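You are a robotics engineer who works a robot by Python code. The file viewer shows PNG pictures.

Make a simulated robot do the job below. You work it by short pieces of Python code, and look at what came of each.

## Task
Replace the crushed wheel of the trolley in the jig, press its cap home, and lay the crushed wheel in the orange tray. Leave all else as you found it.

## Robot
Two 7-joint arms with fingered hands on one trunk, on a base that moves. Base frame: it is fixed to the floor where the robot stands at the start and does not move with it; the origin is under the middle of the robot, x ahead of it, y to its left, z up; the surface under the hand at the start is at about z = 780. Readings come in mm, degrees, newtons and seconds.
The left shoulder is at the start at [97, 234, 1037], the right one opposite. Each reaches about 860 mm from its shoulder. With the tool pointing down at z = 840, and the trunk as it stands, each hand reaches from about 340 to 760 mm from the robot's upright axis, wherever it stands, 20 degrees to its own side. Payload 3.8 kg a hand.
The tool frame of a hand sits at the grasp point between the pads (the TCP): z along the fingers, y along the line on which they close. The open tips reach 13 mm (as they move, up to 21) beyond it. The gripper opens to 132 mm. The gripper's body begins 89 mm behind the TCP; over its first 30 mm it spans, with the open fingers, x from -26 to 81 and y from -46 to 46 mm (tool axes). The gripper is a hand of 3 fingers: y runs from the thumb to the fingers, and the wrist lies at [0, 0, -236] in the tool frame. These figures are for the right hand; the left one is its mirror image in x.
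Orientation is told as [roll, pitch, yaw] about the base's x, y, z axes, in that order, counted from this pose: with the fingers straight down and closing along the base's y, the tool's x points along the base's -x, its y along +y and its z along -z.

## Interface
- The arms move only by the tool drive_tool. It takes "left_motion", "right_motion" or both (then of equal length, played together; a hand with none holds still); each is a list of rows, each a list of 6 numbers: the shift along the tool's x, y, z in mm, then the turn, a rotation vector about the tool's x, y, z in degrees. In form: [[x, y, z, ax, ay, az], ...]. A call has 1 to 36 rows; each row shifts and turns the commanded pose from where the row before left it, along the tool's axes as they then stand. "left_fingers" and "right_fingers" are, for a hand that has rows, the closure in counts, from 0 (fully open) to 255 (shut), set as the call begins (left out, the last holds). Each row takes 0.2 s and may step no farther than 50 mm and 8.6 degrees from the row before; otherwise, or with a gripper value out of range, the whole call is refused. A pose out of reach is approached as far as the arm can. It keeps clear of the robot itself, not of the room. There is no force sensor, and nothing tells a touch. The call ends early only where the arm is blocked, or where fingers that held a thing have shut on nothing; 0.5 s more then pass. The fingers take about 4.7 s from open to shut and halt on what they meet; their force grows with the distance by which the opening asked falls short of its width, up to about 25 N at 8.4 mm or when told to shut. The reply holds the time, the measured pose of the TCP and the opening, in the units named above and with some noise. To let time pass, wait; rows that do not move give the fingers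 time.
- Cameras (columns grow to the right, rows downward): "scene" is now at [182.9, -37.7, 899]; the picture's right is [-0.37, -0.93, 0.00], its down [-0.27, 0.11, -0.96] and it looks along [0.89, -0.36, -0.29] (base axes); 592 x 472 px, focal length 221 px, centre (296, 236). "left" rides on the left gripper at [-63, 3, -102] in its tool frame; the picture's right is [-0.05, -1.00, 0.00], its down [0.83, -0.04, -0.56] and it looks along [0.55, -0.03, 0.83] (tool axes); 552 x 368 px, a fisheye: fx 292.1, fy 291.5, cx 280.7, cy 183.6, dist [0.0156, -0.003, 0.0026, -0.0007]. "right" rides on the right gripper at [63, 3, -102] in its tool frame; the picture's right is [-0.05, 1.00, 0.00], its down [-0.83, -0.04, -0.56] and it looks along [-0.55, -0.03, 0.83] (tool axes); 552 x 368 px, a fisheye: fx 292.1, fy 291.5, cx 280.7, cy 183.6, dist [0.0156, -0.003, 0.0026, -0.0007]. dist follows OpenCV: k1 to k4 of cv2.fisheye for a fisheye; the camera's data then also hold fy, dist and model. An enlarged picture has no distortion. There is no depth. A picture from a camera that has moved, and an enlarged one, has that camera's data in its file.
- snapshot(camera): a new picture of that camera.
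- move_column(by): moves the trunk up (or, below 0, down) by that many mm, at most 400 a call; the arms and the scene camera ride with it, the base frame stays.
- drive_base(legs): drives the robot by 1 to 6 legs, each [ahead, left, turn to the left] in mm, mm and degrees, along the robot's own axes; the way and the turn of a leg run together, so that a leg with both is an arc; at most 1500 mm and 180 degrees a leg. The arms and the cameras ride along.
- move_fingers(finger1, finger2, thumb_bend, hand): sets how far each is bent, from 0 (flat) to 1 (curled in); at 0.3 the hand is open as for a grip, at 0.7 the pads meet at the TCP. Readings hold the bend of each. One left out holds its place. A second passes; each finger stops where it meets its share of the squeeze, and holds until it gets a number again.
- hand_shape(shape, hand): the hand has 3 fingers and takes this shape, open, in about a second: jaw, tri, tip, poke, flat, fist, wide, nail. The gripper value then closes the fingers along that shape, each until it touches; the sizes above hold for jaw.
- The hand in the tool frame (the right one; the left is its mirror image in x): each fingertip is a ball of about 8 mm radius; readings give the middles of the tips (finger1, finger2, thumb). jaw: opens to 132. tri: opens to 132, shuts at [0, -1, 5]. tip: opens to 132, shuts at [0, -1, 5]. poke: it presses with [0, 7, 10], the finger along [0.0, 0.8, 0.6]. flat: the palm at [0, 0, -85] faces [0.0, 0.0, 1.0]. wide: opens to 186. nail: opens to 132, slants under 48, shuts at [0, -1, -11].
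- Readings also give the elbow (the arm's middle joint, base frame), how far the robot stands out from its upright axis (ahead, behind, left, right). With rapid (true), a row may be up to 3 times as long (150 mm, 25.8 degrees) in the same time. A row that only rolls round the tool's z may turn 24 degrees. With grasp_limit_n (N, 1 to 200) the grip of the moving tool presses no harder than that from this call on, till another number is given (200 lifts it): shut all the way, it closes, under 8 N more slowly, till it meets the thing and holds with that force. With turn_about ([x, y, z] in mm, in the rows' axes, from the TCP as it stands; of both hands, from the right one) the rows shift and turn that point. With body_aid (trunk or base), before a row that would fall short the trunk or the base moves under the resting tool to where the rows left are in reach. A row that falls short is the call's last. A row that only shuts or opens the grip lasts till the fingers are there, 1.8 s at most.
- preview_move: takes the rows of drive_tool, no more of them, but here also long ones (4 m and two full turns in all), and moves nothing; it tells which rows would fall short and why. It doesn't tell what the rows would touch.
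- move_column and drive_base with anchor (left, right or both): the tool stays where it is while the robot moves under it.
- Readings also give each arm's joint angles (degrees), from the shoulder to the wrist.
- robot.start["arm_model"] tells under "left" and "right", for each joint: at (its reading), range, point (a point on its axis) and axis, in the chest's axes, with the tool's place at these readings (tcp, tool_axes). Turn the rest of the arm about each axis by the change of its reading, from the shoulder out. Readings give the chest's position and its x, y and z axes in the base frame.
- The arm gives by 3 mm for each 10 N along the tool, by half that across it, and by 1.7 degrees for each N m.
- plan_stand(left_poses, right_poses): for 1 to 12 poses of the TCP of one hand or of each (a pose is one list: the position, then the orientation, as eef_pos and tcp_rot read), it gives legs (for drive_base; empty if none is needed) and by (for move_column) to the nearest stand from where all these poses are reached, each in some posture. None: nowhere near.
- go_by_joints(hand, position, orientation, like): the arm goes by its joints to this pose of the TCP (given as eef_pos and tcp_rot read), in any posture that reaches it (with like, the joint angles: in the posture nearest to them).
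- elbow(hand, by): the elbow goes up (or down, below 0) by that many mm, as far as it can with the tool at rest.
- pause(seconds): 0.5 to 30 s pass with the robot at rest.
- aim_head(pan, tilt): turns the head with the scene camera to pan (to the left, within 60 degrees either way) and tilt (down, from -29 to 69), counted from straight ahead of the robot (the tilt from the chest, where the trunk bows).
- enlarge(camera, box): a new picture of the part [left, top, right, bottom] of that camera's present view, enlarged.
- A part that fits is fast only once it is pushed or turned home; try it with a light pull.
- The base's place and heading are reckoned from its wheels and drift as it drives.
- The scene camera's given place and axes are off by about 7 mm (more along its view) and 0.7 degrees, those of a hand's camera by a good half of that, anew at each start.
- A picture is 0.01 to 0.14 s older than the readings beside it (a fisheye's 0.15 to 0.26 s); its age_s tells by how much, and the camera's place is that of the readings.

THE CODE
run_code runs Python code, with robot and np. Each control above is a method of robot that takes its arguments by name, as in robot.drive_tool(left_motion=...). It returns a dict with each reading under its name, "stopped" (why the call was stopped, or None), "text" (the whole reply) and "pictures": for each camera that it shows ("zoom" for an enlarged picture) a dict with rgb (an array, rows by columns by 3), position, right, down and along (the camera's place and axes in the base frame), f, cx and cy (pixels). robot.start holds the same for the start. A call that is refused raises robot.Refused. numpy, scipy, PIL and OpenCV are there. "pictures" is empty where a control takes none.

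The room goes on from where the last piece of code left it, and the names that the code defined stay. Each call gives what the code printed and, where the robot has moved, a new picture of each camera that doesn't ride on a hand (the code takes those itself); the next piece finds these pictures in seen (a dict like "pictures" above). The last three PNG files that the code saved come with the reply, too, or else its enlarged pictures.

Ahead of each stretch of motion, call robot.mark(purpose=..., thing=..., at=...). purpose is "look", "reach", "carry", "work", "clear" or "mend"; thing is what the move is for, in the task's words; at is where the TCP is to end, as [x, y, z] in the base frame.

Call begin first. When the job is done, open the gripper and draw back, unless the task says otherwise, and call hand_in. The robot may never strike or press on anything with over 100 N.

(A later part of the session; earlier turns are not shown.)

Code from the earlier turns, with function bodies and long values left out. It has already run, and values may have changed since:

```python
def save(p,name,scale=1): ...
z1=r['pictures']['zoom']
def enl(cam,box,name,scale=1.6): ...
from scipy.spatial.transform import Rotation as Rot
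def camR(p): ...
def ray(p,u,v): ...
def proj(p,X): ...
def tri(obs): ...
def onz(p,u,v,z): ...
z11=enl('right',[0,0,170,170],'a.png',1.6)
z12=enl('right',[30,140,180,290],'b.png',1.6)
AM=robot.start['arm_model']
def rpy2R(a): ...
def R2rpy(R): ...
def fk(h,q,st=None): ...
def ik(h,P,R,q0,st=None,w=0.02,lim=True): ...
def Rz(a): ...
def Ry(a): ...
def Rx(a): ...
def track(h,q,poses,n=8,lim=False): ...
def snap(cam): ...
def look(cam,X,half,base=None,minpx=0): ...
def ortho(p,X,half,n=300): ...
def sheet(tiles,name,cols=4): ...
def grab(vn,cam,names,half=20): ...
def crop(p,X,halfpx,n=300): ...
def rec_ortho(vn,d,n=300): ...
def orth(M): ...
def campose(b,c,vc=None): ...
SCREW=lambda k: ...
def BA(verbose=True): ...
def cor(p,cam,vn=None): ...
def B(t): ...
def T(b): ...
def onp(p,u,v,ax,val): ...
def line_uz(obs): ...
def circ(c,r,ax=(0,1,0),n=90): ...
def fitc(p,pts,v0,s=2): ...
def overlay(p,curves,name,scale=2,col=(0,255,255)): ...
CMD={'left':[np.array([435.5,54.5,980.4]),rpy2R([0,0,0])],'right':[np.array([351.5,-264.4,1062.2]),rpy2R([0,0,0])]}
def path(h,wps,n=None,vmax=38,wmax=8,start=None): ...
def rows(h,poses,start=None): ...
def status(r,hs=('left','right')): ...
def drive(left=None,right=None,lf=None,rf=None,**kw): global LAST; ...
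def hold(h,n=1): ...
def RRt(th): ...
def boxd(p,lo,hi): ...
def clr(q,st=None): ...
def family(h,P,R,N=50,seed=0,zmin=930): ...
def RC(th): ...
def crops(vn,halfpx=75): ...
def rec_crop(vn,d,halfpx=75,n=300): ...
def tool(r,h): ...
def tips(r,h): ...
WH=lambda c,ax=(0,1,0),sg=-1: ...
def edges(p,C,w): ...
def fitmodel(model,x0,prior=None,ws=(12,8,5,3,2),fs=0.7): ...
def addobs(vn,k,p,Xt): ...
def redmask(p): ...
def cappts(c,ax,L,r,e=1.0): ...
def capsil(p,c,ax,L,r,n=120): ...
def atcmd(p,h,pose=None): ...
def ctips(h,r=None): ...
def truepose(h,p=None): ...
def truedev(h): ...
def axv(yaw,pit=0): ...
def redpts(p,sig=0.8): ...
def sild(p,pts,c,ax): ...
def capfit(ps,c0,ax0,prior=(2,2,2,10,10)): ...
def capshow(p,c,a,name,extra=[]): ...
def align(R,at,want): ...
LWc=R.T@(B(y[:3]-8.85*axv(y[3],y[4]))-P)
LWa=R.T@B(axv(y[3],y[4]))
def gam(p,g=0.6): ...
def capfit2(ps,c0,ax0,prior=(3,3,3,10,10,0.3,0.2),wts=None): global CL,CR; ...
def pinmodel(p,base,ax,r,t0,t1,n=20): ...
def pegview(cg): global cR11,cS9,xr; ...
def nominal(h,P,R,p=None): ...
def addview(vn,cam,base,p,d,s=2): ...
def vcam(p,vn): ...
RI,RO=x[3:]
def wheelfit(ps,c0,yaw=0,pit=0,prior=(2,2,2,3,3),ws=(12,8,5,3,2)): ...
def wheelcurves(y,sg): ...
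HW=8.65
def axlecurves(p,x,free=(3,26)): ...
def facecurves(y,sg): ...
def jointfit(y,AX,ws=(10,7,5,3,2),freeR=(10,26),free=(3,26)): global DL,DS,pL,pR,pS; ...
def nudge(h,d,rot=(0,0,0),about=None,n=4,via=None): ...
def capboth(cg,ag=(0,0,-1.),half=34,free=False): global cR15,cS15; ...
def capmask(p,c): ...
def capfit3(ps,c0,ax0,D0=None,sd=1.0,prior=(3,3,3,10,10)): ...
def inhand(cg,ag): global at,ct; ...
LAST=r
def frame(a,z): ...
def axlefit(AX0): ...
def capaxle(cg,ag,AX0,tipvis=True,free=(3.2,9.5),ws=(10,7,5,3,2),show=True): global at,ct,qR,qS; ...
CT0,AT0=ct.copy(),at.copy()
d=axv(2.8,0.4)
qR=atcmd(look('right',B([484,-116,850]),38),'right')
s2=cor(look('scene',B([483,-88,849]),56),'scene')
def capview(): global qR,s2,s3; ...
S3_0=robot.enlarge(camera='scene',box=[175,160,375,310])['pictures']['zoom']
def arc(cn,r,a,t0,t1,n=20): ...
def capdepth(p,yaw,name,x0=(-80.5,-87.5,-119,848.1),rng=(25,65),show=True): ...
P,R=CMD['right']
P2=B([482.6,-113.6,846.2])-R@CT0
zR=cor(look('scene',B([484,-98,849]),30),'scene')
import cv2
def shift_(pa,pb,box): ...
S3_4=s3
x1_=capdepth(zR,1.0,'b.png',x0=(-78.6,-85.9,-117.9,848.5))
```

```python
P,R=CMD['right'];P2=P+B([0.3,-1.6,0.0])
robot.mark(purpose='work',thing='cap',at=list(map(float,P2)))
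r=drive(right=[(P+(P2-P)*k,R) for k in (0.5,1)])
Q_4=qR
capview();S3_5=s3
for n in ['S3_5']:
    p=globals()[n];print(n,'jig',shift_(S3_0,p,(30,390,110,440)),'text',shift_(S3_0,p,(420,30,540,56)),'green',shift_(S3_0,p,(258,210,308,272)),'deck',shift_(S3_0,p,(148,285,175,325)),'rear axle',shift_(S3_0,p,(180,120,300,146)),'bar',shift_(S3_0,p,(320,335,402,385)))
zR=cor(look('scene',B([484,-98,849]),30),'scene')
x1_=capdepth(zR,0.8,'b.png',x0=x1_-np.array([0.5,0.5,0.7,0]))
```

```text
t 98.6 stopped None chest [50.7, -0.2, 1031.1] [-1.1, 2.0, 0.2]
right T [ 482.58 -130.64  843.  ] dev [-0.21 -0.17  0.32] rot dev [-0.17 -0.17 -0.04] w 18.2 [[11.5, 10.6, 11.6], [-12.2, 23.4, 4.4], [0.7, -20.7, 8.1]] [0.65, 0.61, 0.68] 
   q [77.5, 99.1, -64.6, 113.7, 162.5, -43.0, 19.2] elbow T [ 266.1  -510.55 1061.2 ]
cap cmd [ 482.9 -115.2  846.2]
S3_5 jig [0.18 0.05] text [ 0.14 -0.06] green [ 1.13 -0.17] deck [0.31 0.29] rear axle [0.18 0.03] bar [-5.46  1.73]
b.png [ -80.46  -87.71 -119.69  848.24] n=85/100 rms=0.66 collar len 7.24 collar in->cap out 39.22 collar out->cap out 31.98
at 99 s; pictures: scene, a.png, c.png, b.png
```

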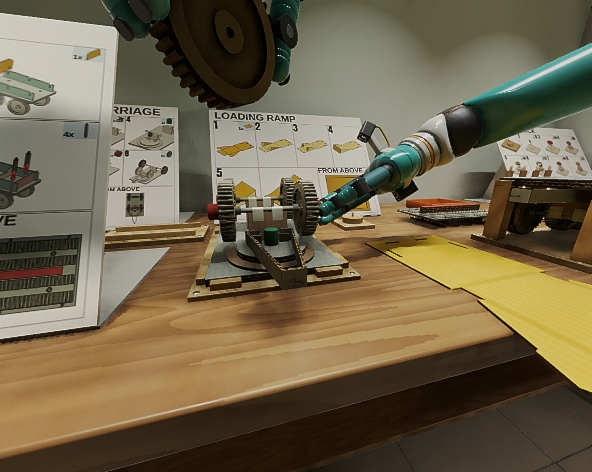

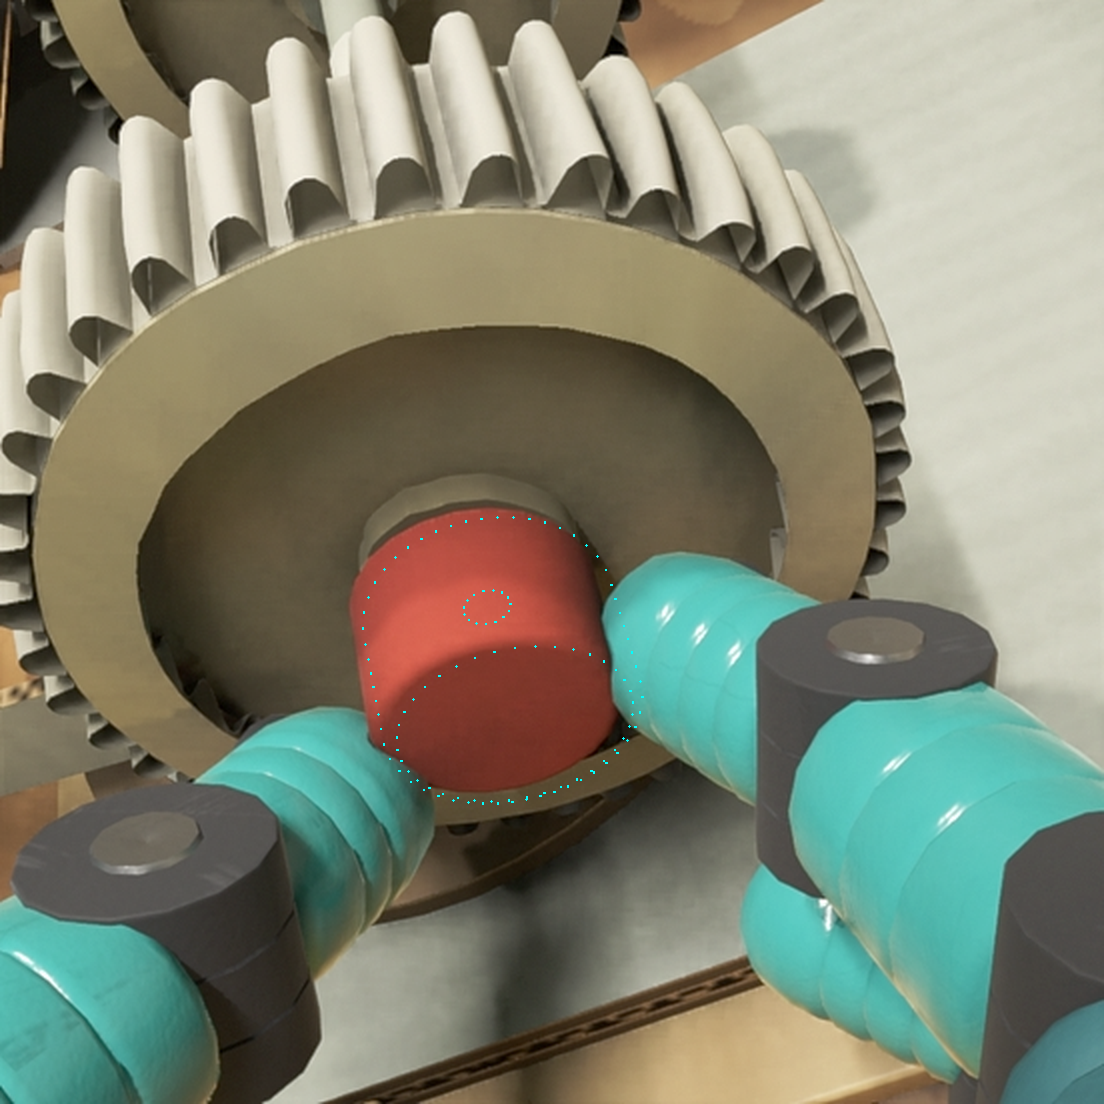

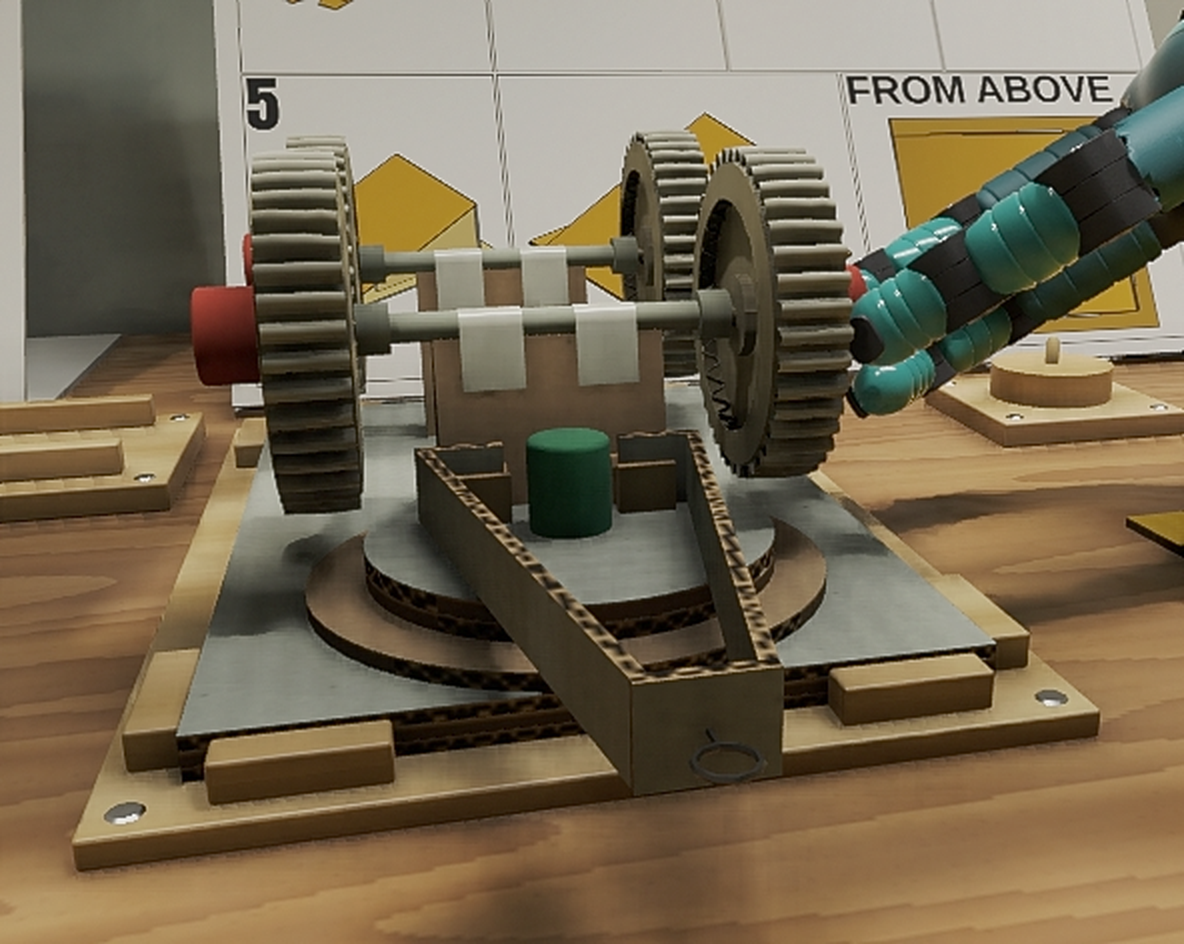

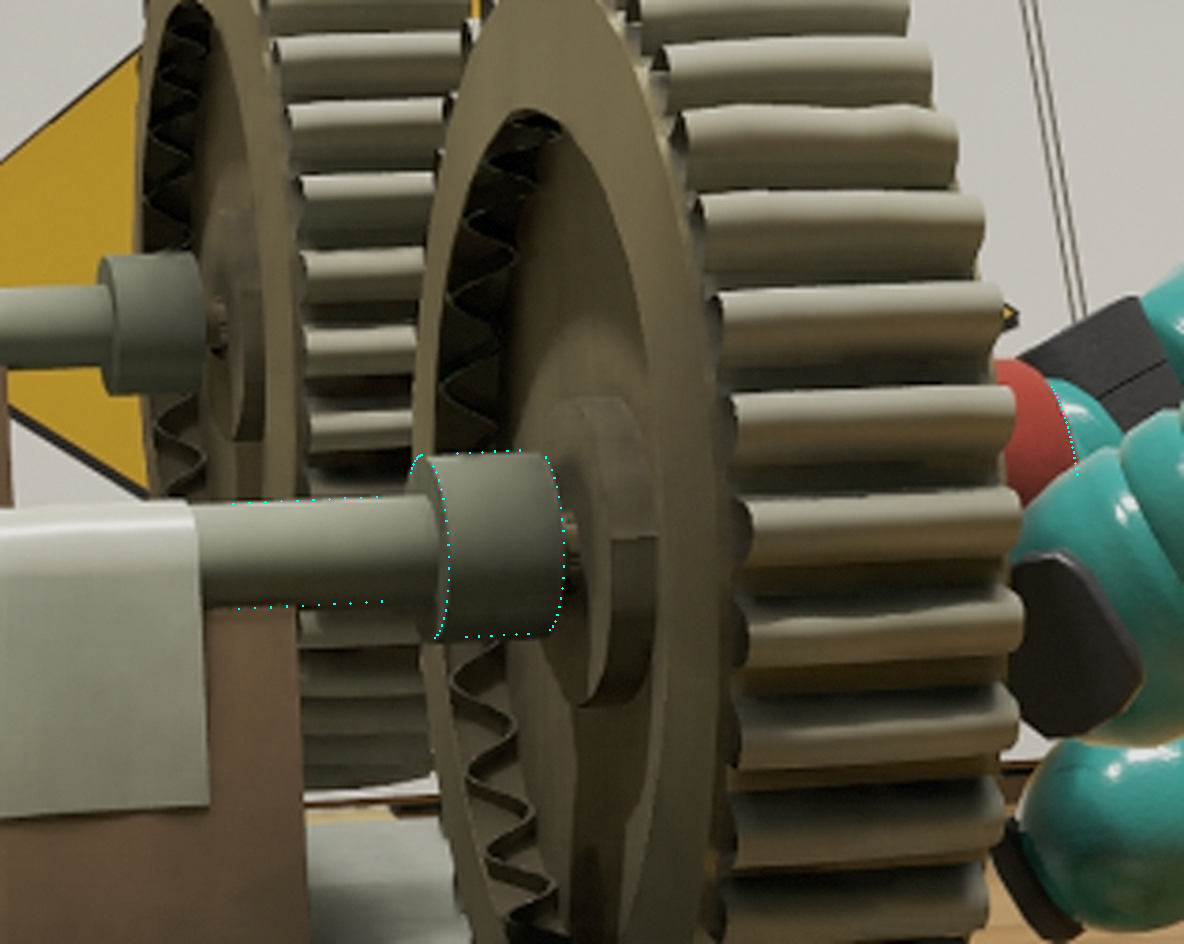

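```python
zT=cor(robot.enlarge(camera='scene',box=[385,165,505,245])['pictures']['zoom'],'scene')
save(gam(zT,0.7),'a.png',2)
for n in ['z10','z11','z12','rr']:
    p=cor(globals()[n],'right');print(n,proj(p,B([745,-595,795])))
save(gam(z11,0.7),'b.png',2);save(gam(z12,0.7),'c.png',2)
```

```text
z10 [[-414.84  514.89]]
z11 [[355.66 629.32]]
z12 [[270.81 332.59]]
rr [[ 85.95 243.68]]
at 99 s; pictures: a.png, b.png, c.png
```

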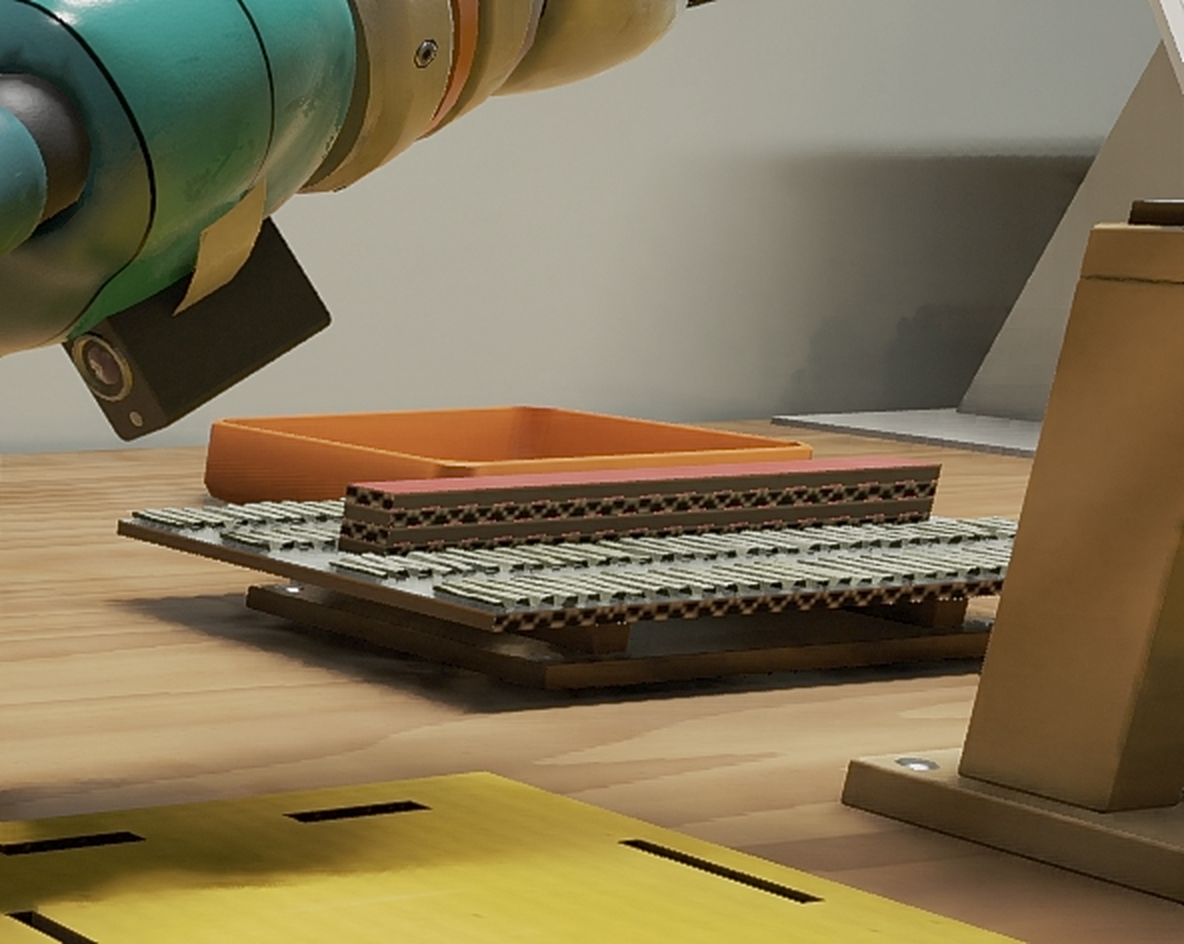

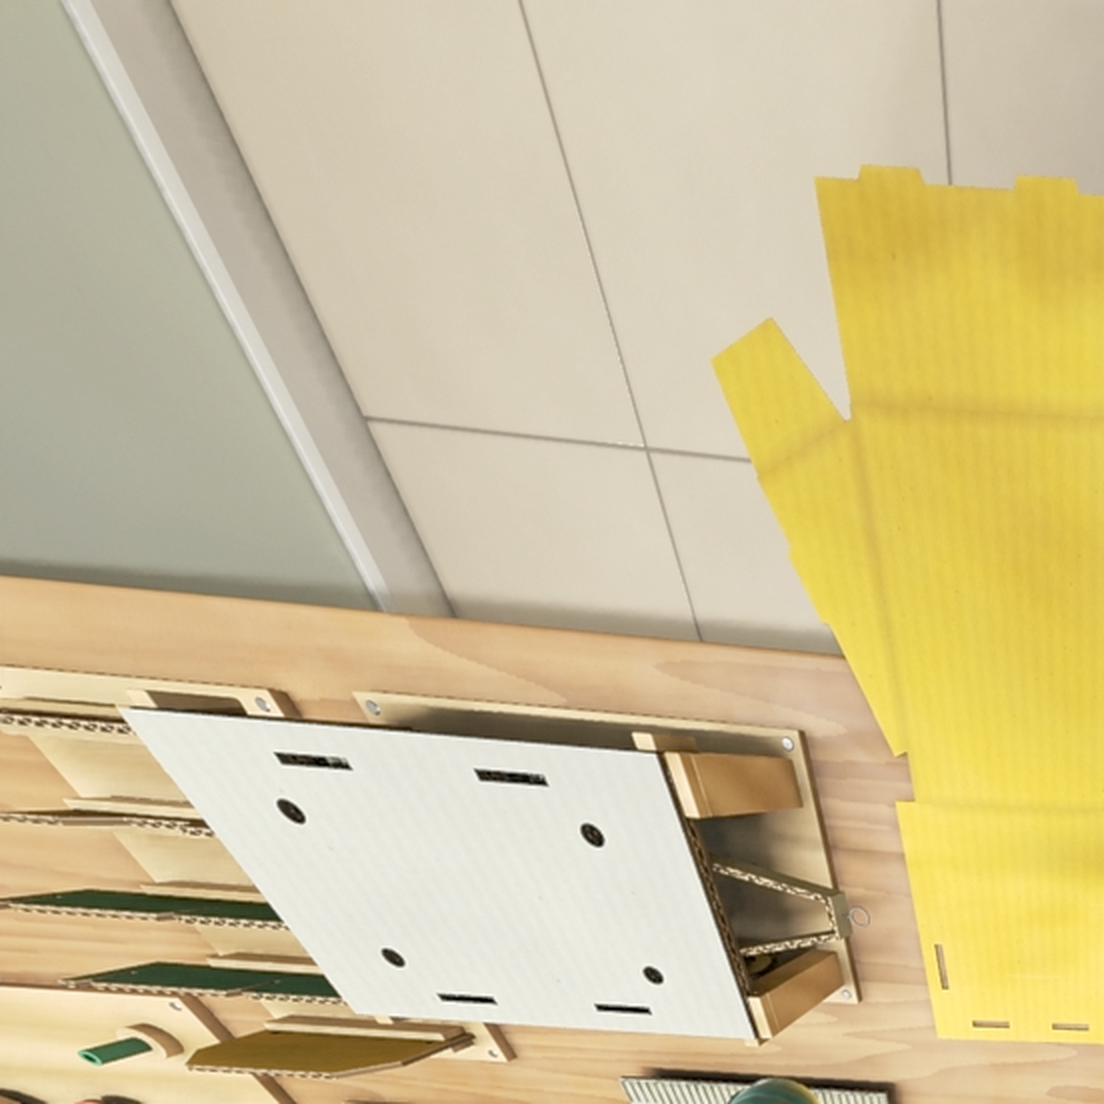

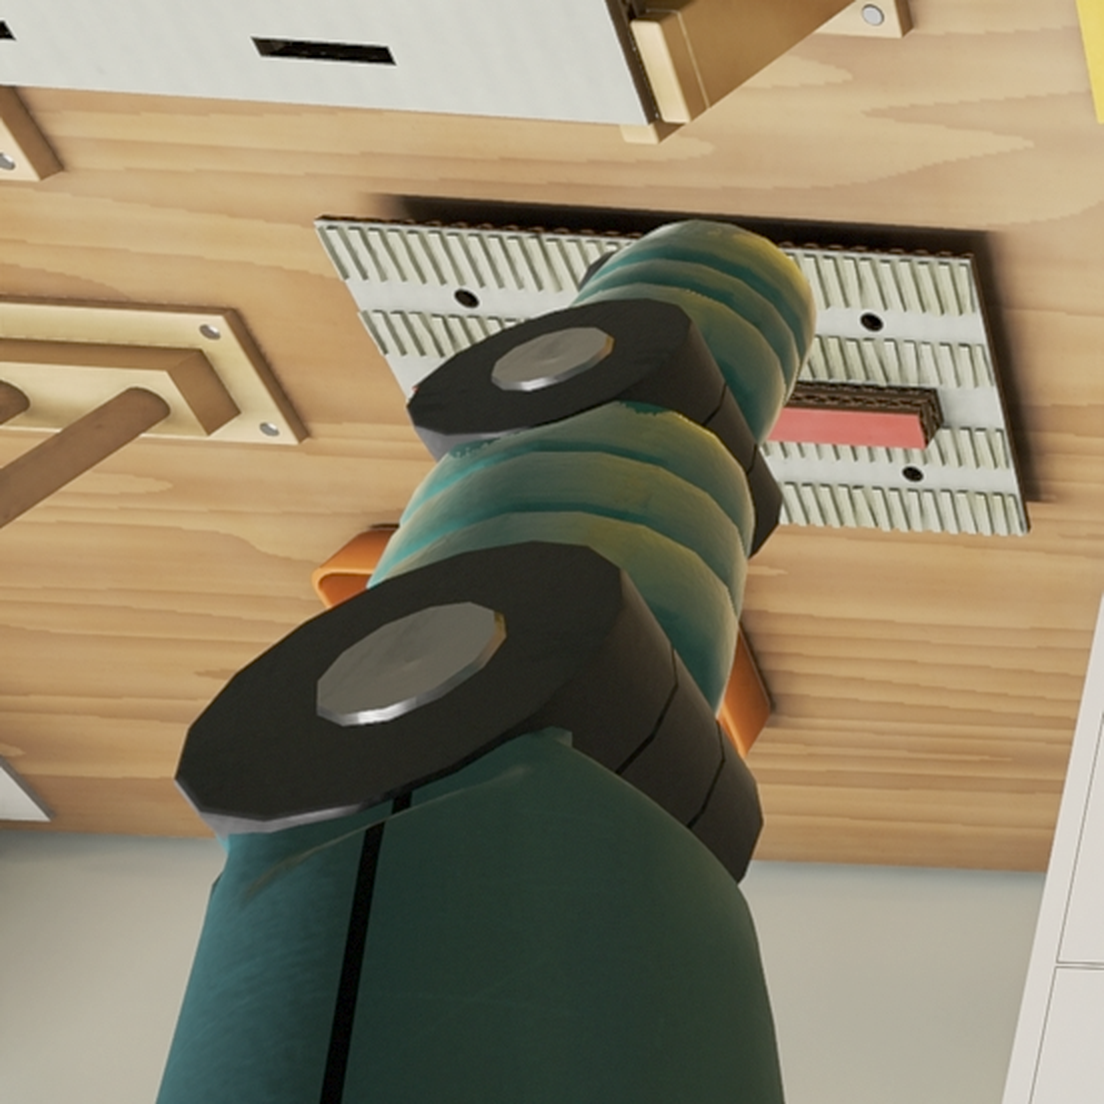

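```python
k12=cor(z12,'right')
def t2(a,b):
    o=tri([(zT,a[0]/2,a[1]/2),(k12,b[0]/2,b[1]/2)]);return o
for nm,a,b in [('NR rim',(811,444),(313,574)),('FL rim',(213,421),(745,755)),('FL bot',(207,490),(771,708)),('deck NL',(496,614),(971,255)),('deck FL',(119,520),(1024,534)),('red FL',(347,484),(925,447))]:
    o=t2(a,b);print(nm,o)
```

```text
NR rim (array([ 604.2, -738.3,  801.4]), [0.1, 0.1])
FL rim (array([ 713.2, -620.2,  801.3]), [0.0, 0.0])
FL bot (array([ 710.3, -619.1,  779.3]), [0.4, 0.4])
deck NL (array([ 485.1, -453.8,  800.4]), [0.5, 0.5])
deck FL (array([ 602.4, -471.5,  798.6]), [0.4, 0.4])
red FL (array([ 548.4, -483.4,  815.3]), [0.4, 0.4])
at 99 s; pictures: none, as the robot has not moved
```

```python
for nm,a in [('FL',(213,421)),('NL',(452,465)),('NR',(811,444)),('FR',(525,406))]:
    print(nm,onp(zT,a[0]/2,a[1]/2,2,801.3))
for nm,a,z in [('deckNR',(315,222),800),('rack NL',(222,309),787),('rack FL',(297,443),787),('dowel',(140,405),800),('sheet',(50,820),781)]:
    print(nm,onp(k12,a[0]/2,a[1]/2,2,z))
print('sheet',onp(zT,772/2,418/2,2,781),onp(zT,958/2,410/2,2,781))
print(T([485.1,-453.8,800]),T([602.4,-471.5,798]),T([548.4,-483.4,815]))
print(AM['right']['range'],AM['left']['range']);print(LAST['text'])
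```

```text
FL [ 786.78 -523.96  801.3 ]
NL [ 692.63 -525.41  801.3 ]
NR [ 694.48 -655.75  801.3 ]
FR [ 786.77 -646.31  801.3 ]
deckNR [ 541.83 -588.54  800.  ]
rack NL [ 586.05 -647.94  787.  ]
rack FL [ 642.91 -649.28  787.  ]
dowel [ 618.66 -679.39  800.  ]
sheet [ 881.1  -868.79  781.  ]
sheet [ 852.8  -833.85  781.  ] [ 849.45 -921.78  781.  ]
[ 539.17 -388.01  800.  ] [ 657.77 -390.56  798.  ] [ 605.74 -409.27  815.  ]
[[-66.0, 170.0], [-23.0, 147.0], [-147.0, 147.0], [2.0, 144.0], [-164.0, 164.0], [-115.0, 115.0], [-172.0, 172.0]] [[-66.0, 170.0], [-23.0, 147.0], [-147.0, 147.0], [2.0, 144.0], [-164.0, 164.0], [-115.0, 115.0], [-172.0, 172.0]]
t: 98.6
left_eef_pos: [341.3, -50.3, 975.9]
left_tcp_rot: [0.4, 0.1, 27.9]
left_grip_width: 69.6
left_shape: jaw
left_bend: [0.5, 0.5, 0.48]
left_fingertips: [[-12.1, 41.2, 5.1], [12.3, 41.0, 5.1], [-0.7, -47.1, 4.2]]
left_joint angles: [141.3, 37.6, -69.0, 108.2, -63.8, 94.6, 42.5]
left_elbow: [390.0, 240.6, 1174.2]
right_eef_pos: [461.9, -191.3, 843.0]
right_tcp_rot: [-35.4, 55.0, -136.9]
right_grip_width: 18.2
right_shape: fingers
right_bend: [0.65, 0.61, 0.68]
right_fingertips: [[11.5, 10.6, 11.6], [-12.2, 23.4, 4.4], [0.7, -20.7, 8.1]]
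right_joint angles: [77.5, 99.1, -64.6, 113.7, 162.5, -43.0, 19.2]
right_elbow: [198.6, -540.4, 1061.2]
right joints allow a turn about the tool's z of: [150.0, -230.0]
trunk travel left (down, up): [-330.0, 151.0]
robot x, y, heading: [-1.1, 2.0, 0.2]
stands out: [513.0, 282.0, 310.0, 615.0]
chest position: [50.7, -0.2, 1031.1]
chest axes: [[0.861, 0.0, -0.5087], [0.0, 1.0, 0.0], [0.5087, 0.0001, 0.861]]
head pan, tilt: [-21.9, 17.0]
at 99 s; pictures: none, as the robot has not moved
```

```python
TRAY=np.array([740.5,-589,782.]);print(B(TRAY))
def TB(Rt): return np.c_[B(Rt[:,0]),B(Rt[:,1]),B(Rt[:,2])]
def dirv(b,el=0): b,el=np.radians([b,el]);return np.array([np.cos(b)*np.cos(el),np.sin(b)*np.cos(el),np.sin(el)])
def Rtray(t,b=-31):
    z=dirv(b,-90+t);x=dirv(b,t);return TB(np.c_[x,np.cross(z,x),z])
def hand_over(Wc,bear,tilt,lean):
    w=dirv(bear,-tilt);zl=dirv(bear,-tilt-90);xl=-w;RLh=np.c_[xl,np.cross(zl,xl),zl]
    yr=zl;s=np.cross(yr,w);l=np.radians(lean);zr=w*np.cos(l)+s*np.sin(l);RRh=np.c_[np.cross(yr,zr),yr,zr]
    return TB(RLh),TB(RRh)
print(LWc,LWa)
qr0=np.array(LAST['right_joint angles']);ql0=np.array(LAST['left_joint angles'])
for t in (20,24,27,30,33):
    R=Rtray(t);P=B(TRAY+[0,0,17])
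    q,e=ik('right',P,R,np.array([100,50,-50,40,100,-50,19.]),LAST,w=0.002);W=fk('right',q,LAST)[2]
    print(t,R2rpy(R),q.round(0),round(e,1),np.linalg.norm(P-R[:,2]*236-W[1]).round(0),robot.plan_stand(right_poses=[list(map(float,np.r_[P,R2rpy(R)]))])['text'])
for Wc,bear,tilt in [((480,-130,985),95,15),((490,-130,985),85,15),((480,-110,985),80,10),((500,-150,985),70,15)]:
    RLh,RRh=hand_over(Wc,bear,tilt,28);print(Wc,bear,tilt,'wheel axis in right',RRh.T@(-RLh[:,0]))
    q,e=ik('left',B(Wc)-RLh@LWc,RLh,ql0,LAST);print(' L',q.round(0),round(e,1),T(fk('left',q,LAST)[2][3]).round(0))
    for back in (50,0):
        q,e=ik('right',B(Wc)-RRh[:,2]*(8+back),RRh,qr0,LAST);print(' R',q.round(0),round(e,1),T(fk('right',q,LAST)[2][3]).round(0),clr(q,LAST))
```

```text
[ 659.06 -678.89  782.  ]
[ 0.88 -1.96  2.51] [-1.  0. -0.]
20 [  0.    20.   141.65] [105.  67. -90.  11. 110. -66.  96.] 9.5 635.0 legs: [[75.0, -75.0, 0.0], [0.0, 0.0, 15.0]]
by: 0.0
24 [  0.    24.   141.65] [ 98.  72. -62.  22.  85. -65. 103.] 0.0 620.0 legs: [[75.0, -75.0, 0.0], [0.0, 0.0, 15.0]]
by: 0.0
27 [  0.    27.   141.65] [ 93.  77. -61.  35.  82. -62. 111.] 0.0 609.0 legs: [[75.0, -75.0, 0.0]]
by: 0.0
30 [  0.    30.   141.65] [ 89.  80. -59.  43.  80. -59. 117.] 0.0 599.0 legs: [[75.0, -75.0, 0.0]]
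by: 0.0
33 [  0.    33.   141.65] [ 85.  83. -57.  49.  77. -56. 122.] 0.0 589.0 legs: [[75.0, -75.0, 0.0]]
by: 0.0
(480, -130, 985) 95 15 wheel axis in right [-0.47 -0.    0.88]
 L [143.  23. -76.  71. -66.  83.  79.] 0.0 [ 364.  207. 1166.]
 R [ -5.  79.  47. 131. 137. -38. 127.] 0.0 [ 122. -553.  981.] (172, 148, 220)
 R [ -4.  90.  38. 131. 143. -23. 122.] 0.1 [ 163. -549. 1030.] (174, 155, 214)
(490, -130, 985) 85 15 wheel axis in right [-0.47 -0.    0.88]
 L [142.  21. -74.  65. -66.  86.  65.] 0.0 [ 366.  197. 1157.]
 R [  3.  70.  46. 140. 107. -39. 158.] 0.1 [ 121. -542.  929.] (178, 136, 202)
 R [-44.  98.  69. 137. 164.  -4. 103.] 0.2 [ 157. -542. 1099.] (183, 177, 270)
(480, -110, 985) 80 10 wheel axis in right [-0.47  0.    0.88]
 L [143.  22. -75.  67. -66.  90.  61.] 0.0 [ 364.  200. 1164.]
 R [-40.  87.  65. 144. 164.  -3. 103.] 10.7 [ 100. -553. 1073.] (167, 164, 289)
 R [-30.  99.  54. 144. 164.  10. 104.] 0.5 [ 167. -542. 1084.] (184, 167, 252)
(500, -150, 985) 70 15 wheel axis in right [-0.47 -0.    0.88]
 L [142.  13. -73.  49. -65.  92.  44.] 0.0 [ 360.  153. 1147.]
 R [-64.  86.  87. 144. 164.   3. 107.] 19.1 [  84. -542. 1127.] (185, 185, 339)
 R [-66.  97.  86. 144. 164.  17. 106.] 7.7 [ 149. -537. 1124.] (185, 181, 295)
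at 99 s; pictures: scene
```

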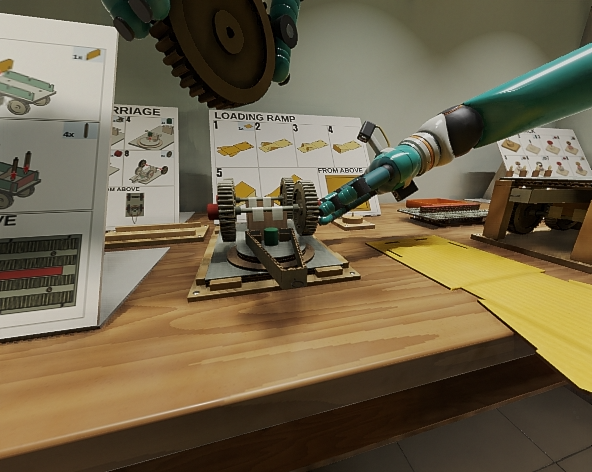

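```python
LEAN=28;Wc=np.array([478,-105,985.]);RLh,RRh=hand_over(Wc,100,10,LEAN)
aW=RRh.T@(-RLh[:,0]);RWc=np.array([0,-0.5,5])+4.5*aW
PLh=B(Wc)-RLh@LWc;PRh=B(Wc)-RRh@RWc;wdir=-RLh[:,0]
P,R=CMD['right']
Ppre=PRh-RRh[:,2]*48
Rm=Rot.from_matrix([R,RRh]).mean([0.65,0.35]).as_matrix()
pr=path('right',[(P+B([0,-32,12]),R),(P+B([-5,-50,75]),Rm),(Ppre-RRh[:,2]*25,RRh),(Ppre,RRh)],vmax=30,wmax=7.5)
pl=path('left',[(PLh,RLh)],n=len(pr),wmax=7.5)
print(len(pr),len(pl),T(Ppre),T(PRh))
print(robot.preview_move(left_motion=rows('left',pl),right_motion=rows('right',pr))['text'])
q=qr0
for p_,r_ in pr:
    q,e=ik('right',p_,r_,q,LAST);print(T(p_).round(0),q.round(0),round(e,1),clr(q,LAST))
for t in (24,26,28,30,33):
    Rt=Rtray(t);Pt=B(TRAY+[0,0,13])-Rt@RWc
    p2=path('right',[(PRh-RRh[:,2]*70,RRh),(B([600,-420,960]),Rot.from_matrix([RRh,Rt]).mean([0.35,0.65]).as_matrix()),(Pt+[0,0,70],Rt),(Pt,Rt)],start=(PRh,RRh),vmax=90,wmax=20)
    al=pr[1::2]+[(PRh,RRh)]+p2
    print(t,len(al),robot.preview_move(right_motion=rows('right',al))['text'])
```

```text
14 14 [ 462.28 -159.16  993.42] [ 477.23 -114.14  986.06]
every row is in reach
left fingertips at the last pose, as now bent (base frame): [[418.0, -155.0, 979.0], [419.0, -179.0, 984.0], [506.0, -163.0, 982.0]]
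right fingertips at the last pose, as now bent (base frame): [[454.0, -213.0, 982.0], [429.0, -211.0, 969.0], [441.0, -206.0, 1012.0]]
[ 483. -136.  845.] [ 77. 100. -64. 113. 164. -44.  18.] 0.0 (106, 100, 192)
[ 482. -151.  854.] [ 66. 101. -52. 112. 164. -47.  20.] 0.0 (101, 99, 195)
[ 481. -166.  873.] [ 43. 101. -26. 110. 164. -51.  26.] 0.0 (101, 100, 194)
[ 480. -173.  891.] [ 28.  99.  -8. 110. 164. -53.  35.] 0.0 (105, 105, 193)
[ 478. -176.  907.] [ 18.  97.   4. 110. 164. -53.  42.] 0.0 (109, 109, 193)
[ 475. -179.  921.] [ 12.  95.  12. 111. 164. -53.  50.] 0.0 (114, 114, 194)
[ 472. -180.  934.] [  6.  93.  19. 113. 164. -51.  58.] 0.0 (118, 118, 197)
[ 469. -181.  946.] [  2.  92.  25. 115. 164. -50.  65.] 0.0 (123, 123, 202)
[ 466. -182.  957.] [ -3.  90.  31. 117. 164. -47.  73.] 0.0 (127, 127, 208)
[ 463. -181.  968.] [ -6.  88.  35. 120. 164. -45.  80.] 0.0 (133, 133, 215)
[ 461. -180.  979.] [-10.  87.  40. 122. 164. -41.  88.] 0.0 (139, 138, 223)
[ 459. -175.  988.] [-13.  87.  43. 125. 164. -38.  95.] 0.0 (146, 143, 229)
[ 461. -165.  994.] [-13.  88.  44. 127. 164. -34.  99.] 0.0 (152, 147, 230)
[ 462. -159.  993.] [-12.  88.  43. 127. 164. -32. 100.] 0.0 (153, 147, 227)
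24 18 every row is in reach
right fingertips at the last pose, as now bent (base frame): [[663.0, -697.0, 799.0], [636.0, -691.0, 796.0], [672.0, -665.0, 798.0]]
26 18 every row is in reach
right fingertips at the last pose, as now bent (base frame): [[663.0, -697.0, 799.0], [636.0, -691.0, 795.0], [672.0, -664.0, 798.0]]
28 18 every row is in reach
right fingertips at the last pose, as now bent (base frame): [[663.0, -697.0, 800.0], [636.0, -691.0, 795.0], [672.0, -664.0, 798.0]]
30 18 every row is in reach
right fingertips at the last pose, as now bent (base frame): [[663.0, -696.0, 800.0], [636.0, -691.0, 794.0], [672.0, -664.0, 798.0]]
33 18 every row is in reach
right fingertips at the last pose, as now bent (base frame): [[662.0, -696.0, 801.0], [636.0, -691.0, 794.0], [672.0, -664.0, 798.0]]
at 99 s; pictures: scene
```

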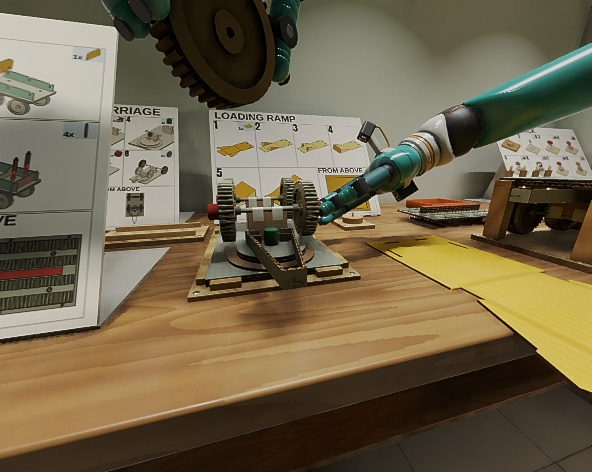

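```python
LEAN=26;Wc=np.array([478,-105,985.]);RLh,RRh=hand_over(Wc,97,12,LEAN)
aW=RRh.T@(-RLh[:,0]);RWc=np.array([0,-0.5,5])+4.5*aW
PLh=B(Wc)-RLh@LWc;PRh=B(Wc)-RRh@RWc;wdir=-RLh[:,0]
P,R=CMD['right']
robot.mark(purpose='clear',thing='cap',at=list(map(float,P)))
r=drive(right=hold('right',1),rf=180)
capview()
zR=cor(look('scene',B([484,-98,849]),30),'scene')
x1_=capdepth(zR,1.0,'b.png',x0=x1_+np.array([0.6,0.6,0.6,0]))
```

```text
t 100.2 stopped None chest [50.6, -0.3, 1031.1] [-1.1, 2.0, 0.2]
right T [ 482.62 -130.93  842.9 ] dev [-0.17 -0.47  0.22] rot dev [-0.17 -0.17  0.06] w 41.3 [[12.2, 28.0, 6.2], [-11.8, 30.5, 4.5], [-0.3, -29.3, 3.9]] [0.58, 0.56, 0.58] 
   q [77.5, 99.1, -64.6, 113.6, 162.5, -43.1, 19.1] elbow T [ 266.1  -510.55 1061.2 ]
cap cmd [ 482.9 -115.2  846.2]
b.png [ -80.27  -87.6  -119.76  848.16] n=81/100 rms=0.56 collar len 7.33 collar in->cap out 39.49 collar out->cap out 32.16
at 100 s; pictures: scene, a.png, c.png, b.png
```

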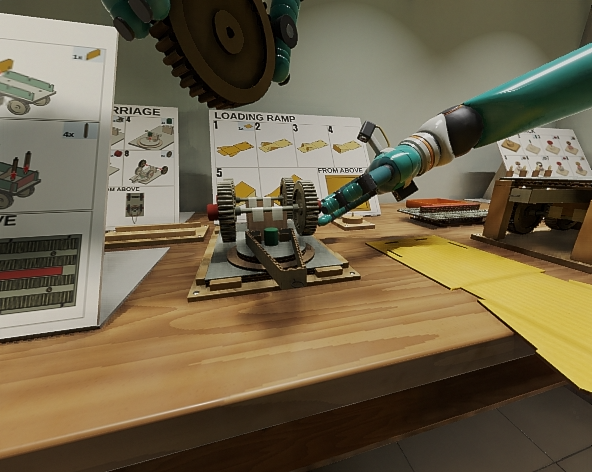

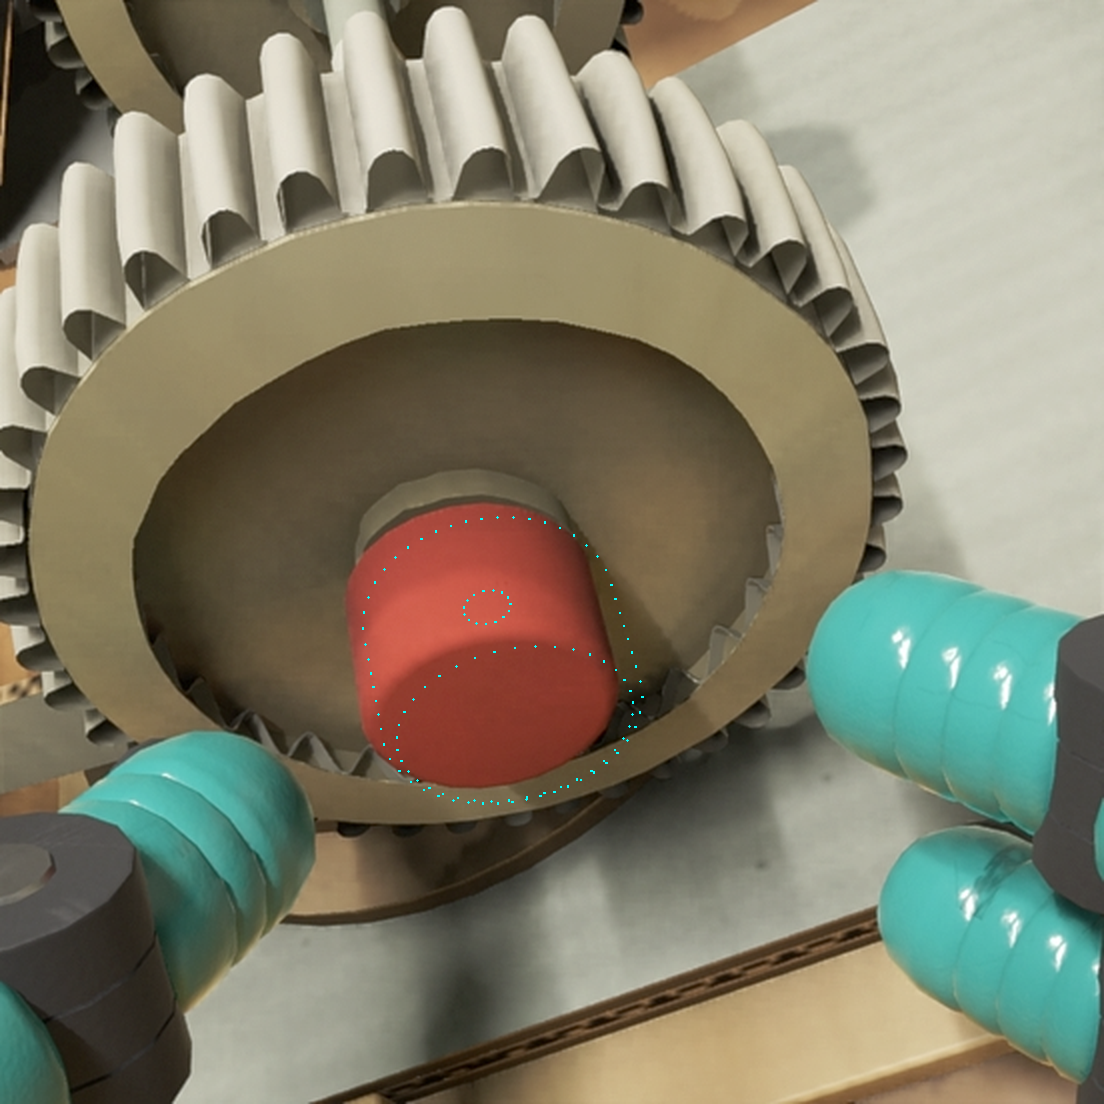

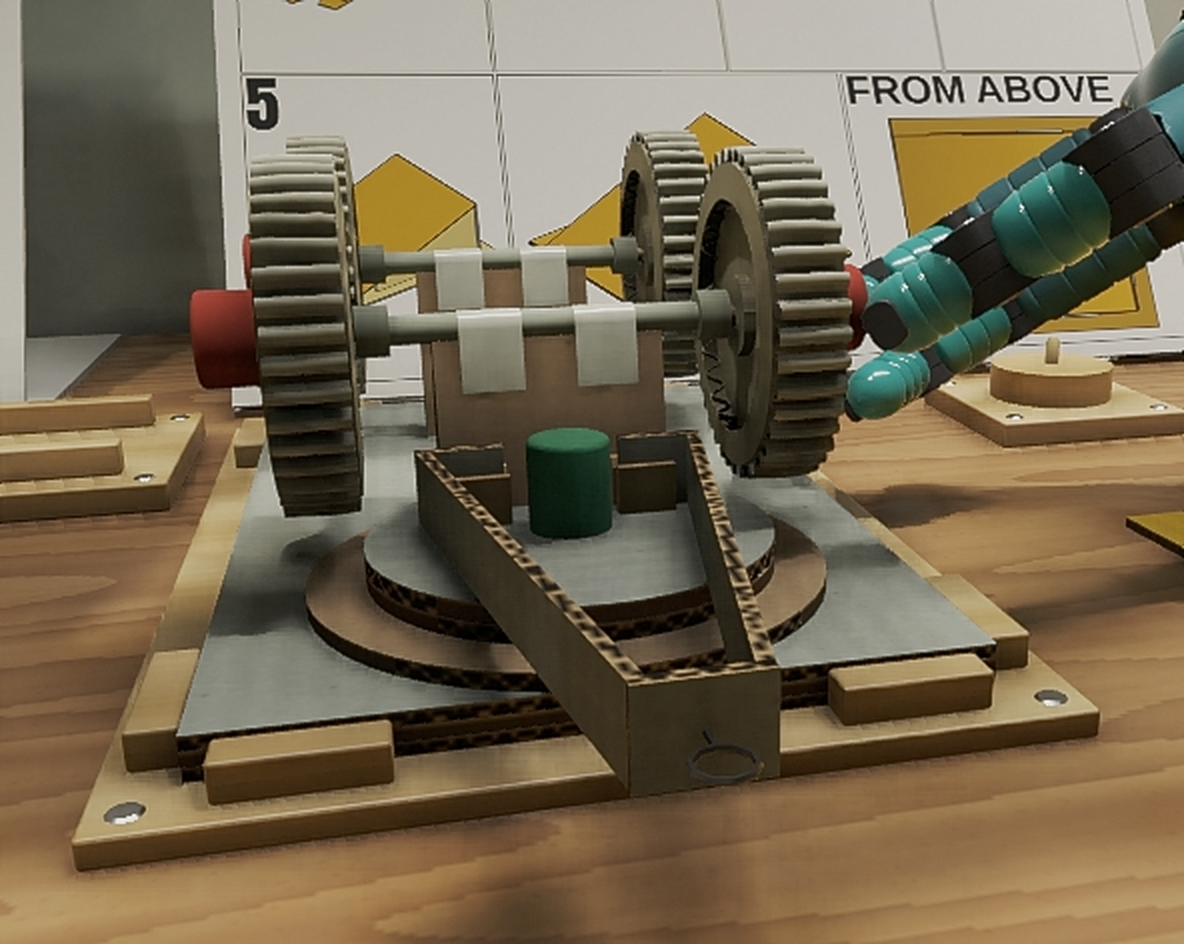

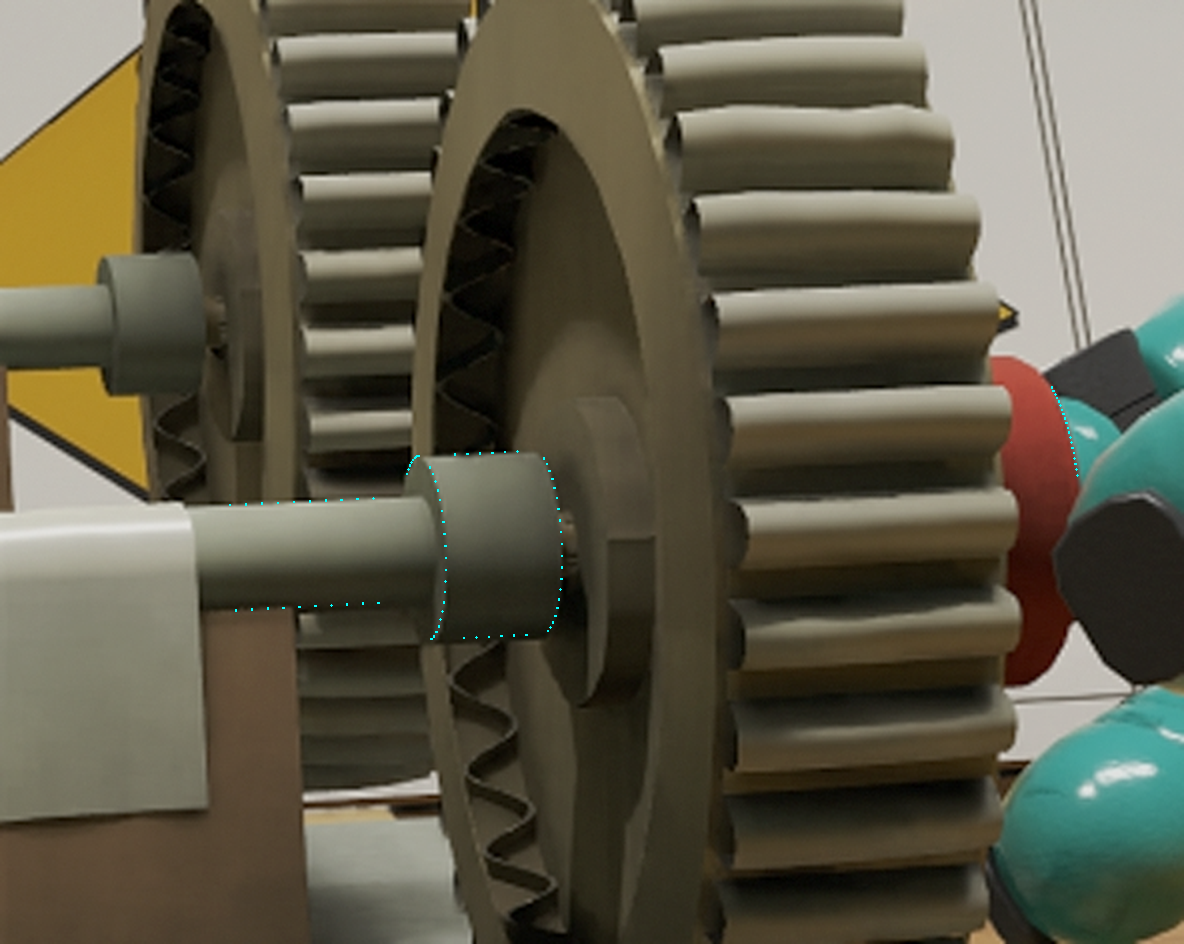

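```python
QCAP=qR
P,R=CMD['right']
Ppre=PRh-RRh[:,2]*46
Rm=Rot.from_matrix([R,RRh]).mean([0.65,0.35]).as_matrix()
pr=path('right',[(P+B([0,-32,12]),R),(P+B([-5,-48,75]),Rm),(Ppre-RRh[:,2]*18,RRh),(Ppre,RRh)],vmax=30,wmax=7.5,n=15)
pl=path('left',[(PLh,RLh)],n=len(pr)-1,wmax=7.5)
tx=robot.preview_move(left_motion=rows('left',pl+[pl[-1]]),right_motion=rows('right',pr))['text'];print(tx)
assert tx.startswith('every')
robot.mark(purpose='reach',thing='crushed wheel',at=list(map(float,Ppre)))
r=drive(left=pl,right=pr,rf=62)
hR=atcmd(look('right',B(Wc),85),'right');hS=cor(look('scene',B(Wc+[0,-20,15]),105),'scene');hL=atcmd(look('left',B(Wc),70),'left')
def wheelrings(cb,ab): return [circ(T(cb)+sg*HW*T(ab),r,T(ab)) for sg in (1,-1) for r in (RI,RO)]
overlay(gam(hR,0.7),wheelrings(B(Wc),wdir)[2:],'a.png');overlay(gam(hS,0.6),wheelrings(B(Wc),wdir)[:2],'b.png');overlay(gam(hL,0.7),wheelrings(B(Wc),wdir)[:2],'c.png')
```

```text
every row is in reach
left fingertips at the last pose, as now bent (base frame): [[418.0, -153.0, 979.0], [418.0, -177.0, 984.0], [506.0, -165.0, 983.0]]
right fingertips at the last pose, as now bent (base frame): [[451.0, -220.0, 968.0], [429.0, -211.0, 963.0], [439.0, -205.0, 1023.0]]
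t 103.8 stopped None chest [49.4, -0.4, 1031.3] [-1.1, 2.0, 0.2]
left T [ 477.07 -104.33  986.3 ] dev [ 1.18 -0.46 -0.97] rot dev [-0.29 -0.13 -0.13] w 69.6 [[-12.1, 41.2, 5.1], [12.3, 41.0, 5.1], [-0.7, -47.1, 4.2]] [0.5, 0.5, 0.48] 
   q [143.4, 25.8, -77.3, 74.0, -65.7, 84.4, 80.6] elbow T [ 364.28  223.64 1176.3 ]
right T [ 460.6  -158.78  993.6 ] dev [-1.23 -2.08 -1.38] rot dev [-0.01 -0.07  0.16] w 98.3 [[12.0, 57.5, 4.4], [-12.2, 57.3, 6.6], [0.3, -59.3, 3.7]] [0.4, 0.4, 0.41] 
   q [0.8, 81.5, 37.7, 129.1, 143.0, -35.8, 120.6] elbow T [ 144.43 -548.33  982.1 ]
at 104 s; pictures: scene, a.png, b.png, c.png
```

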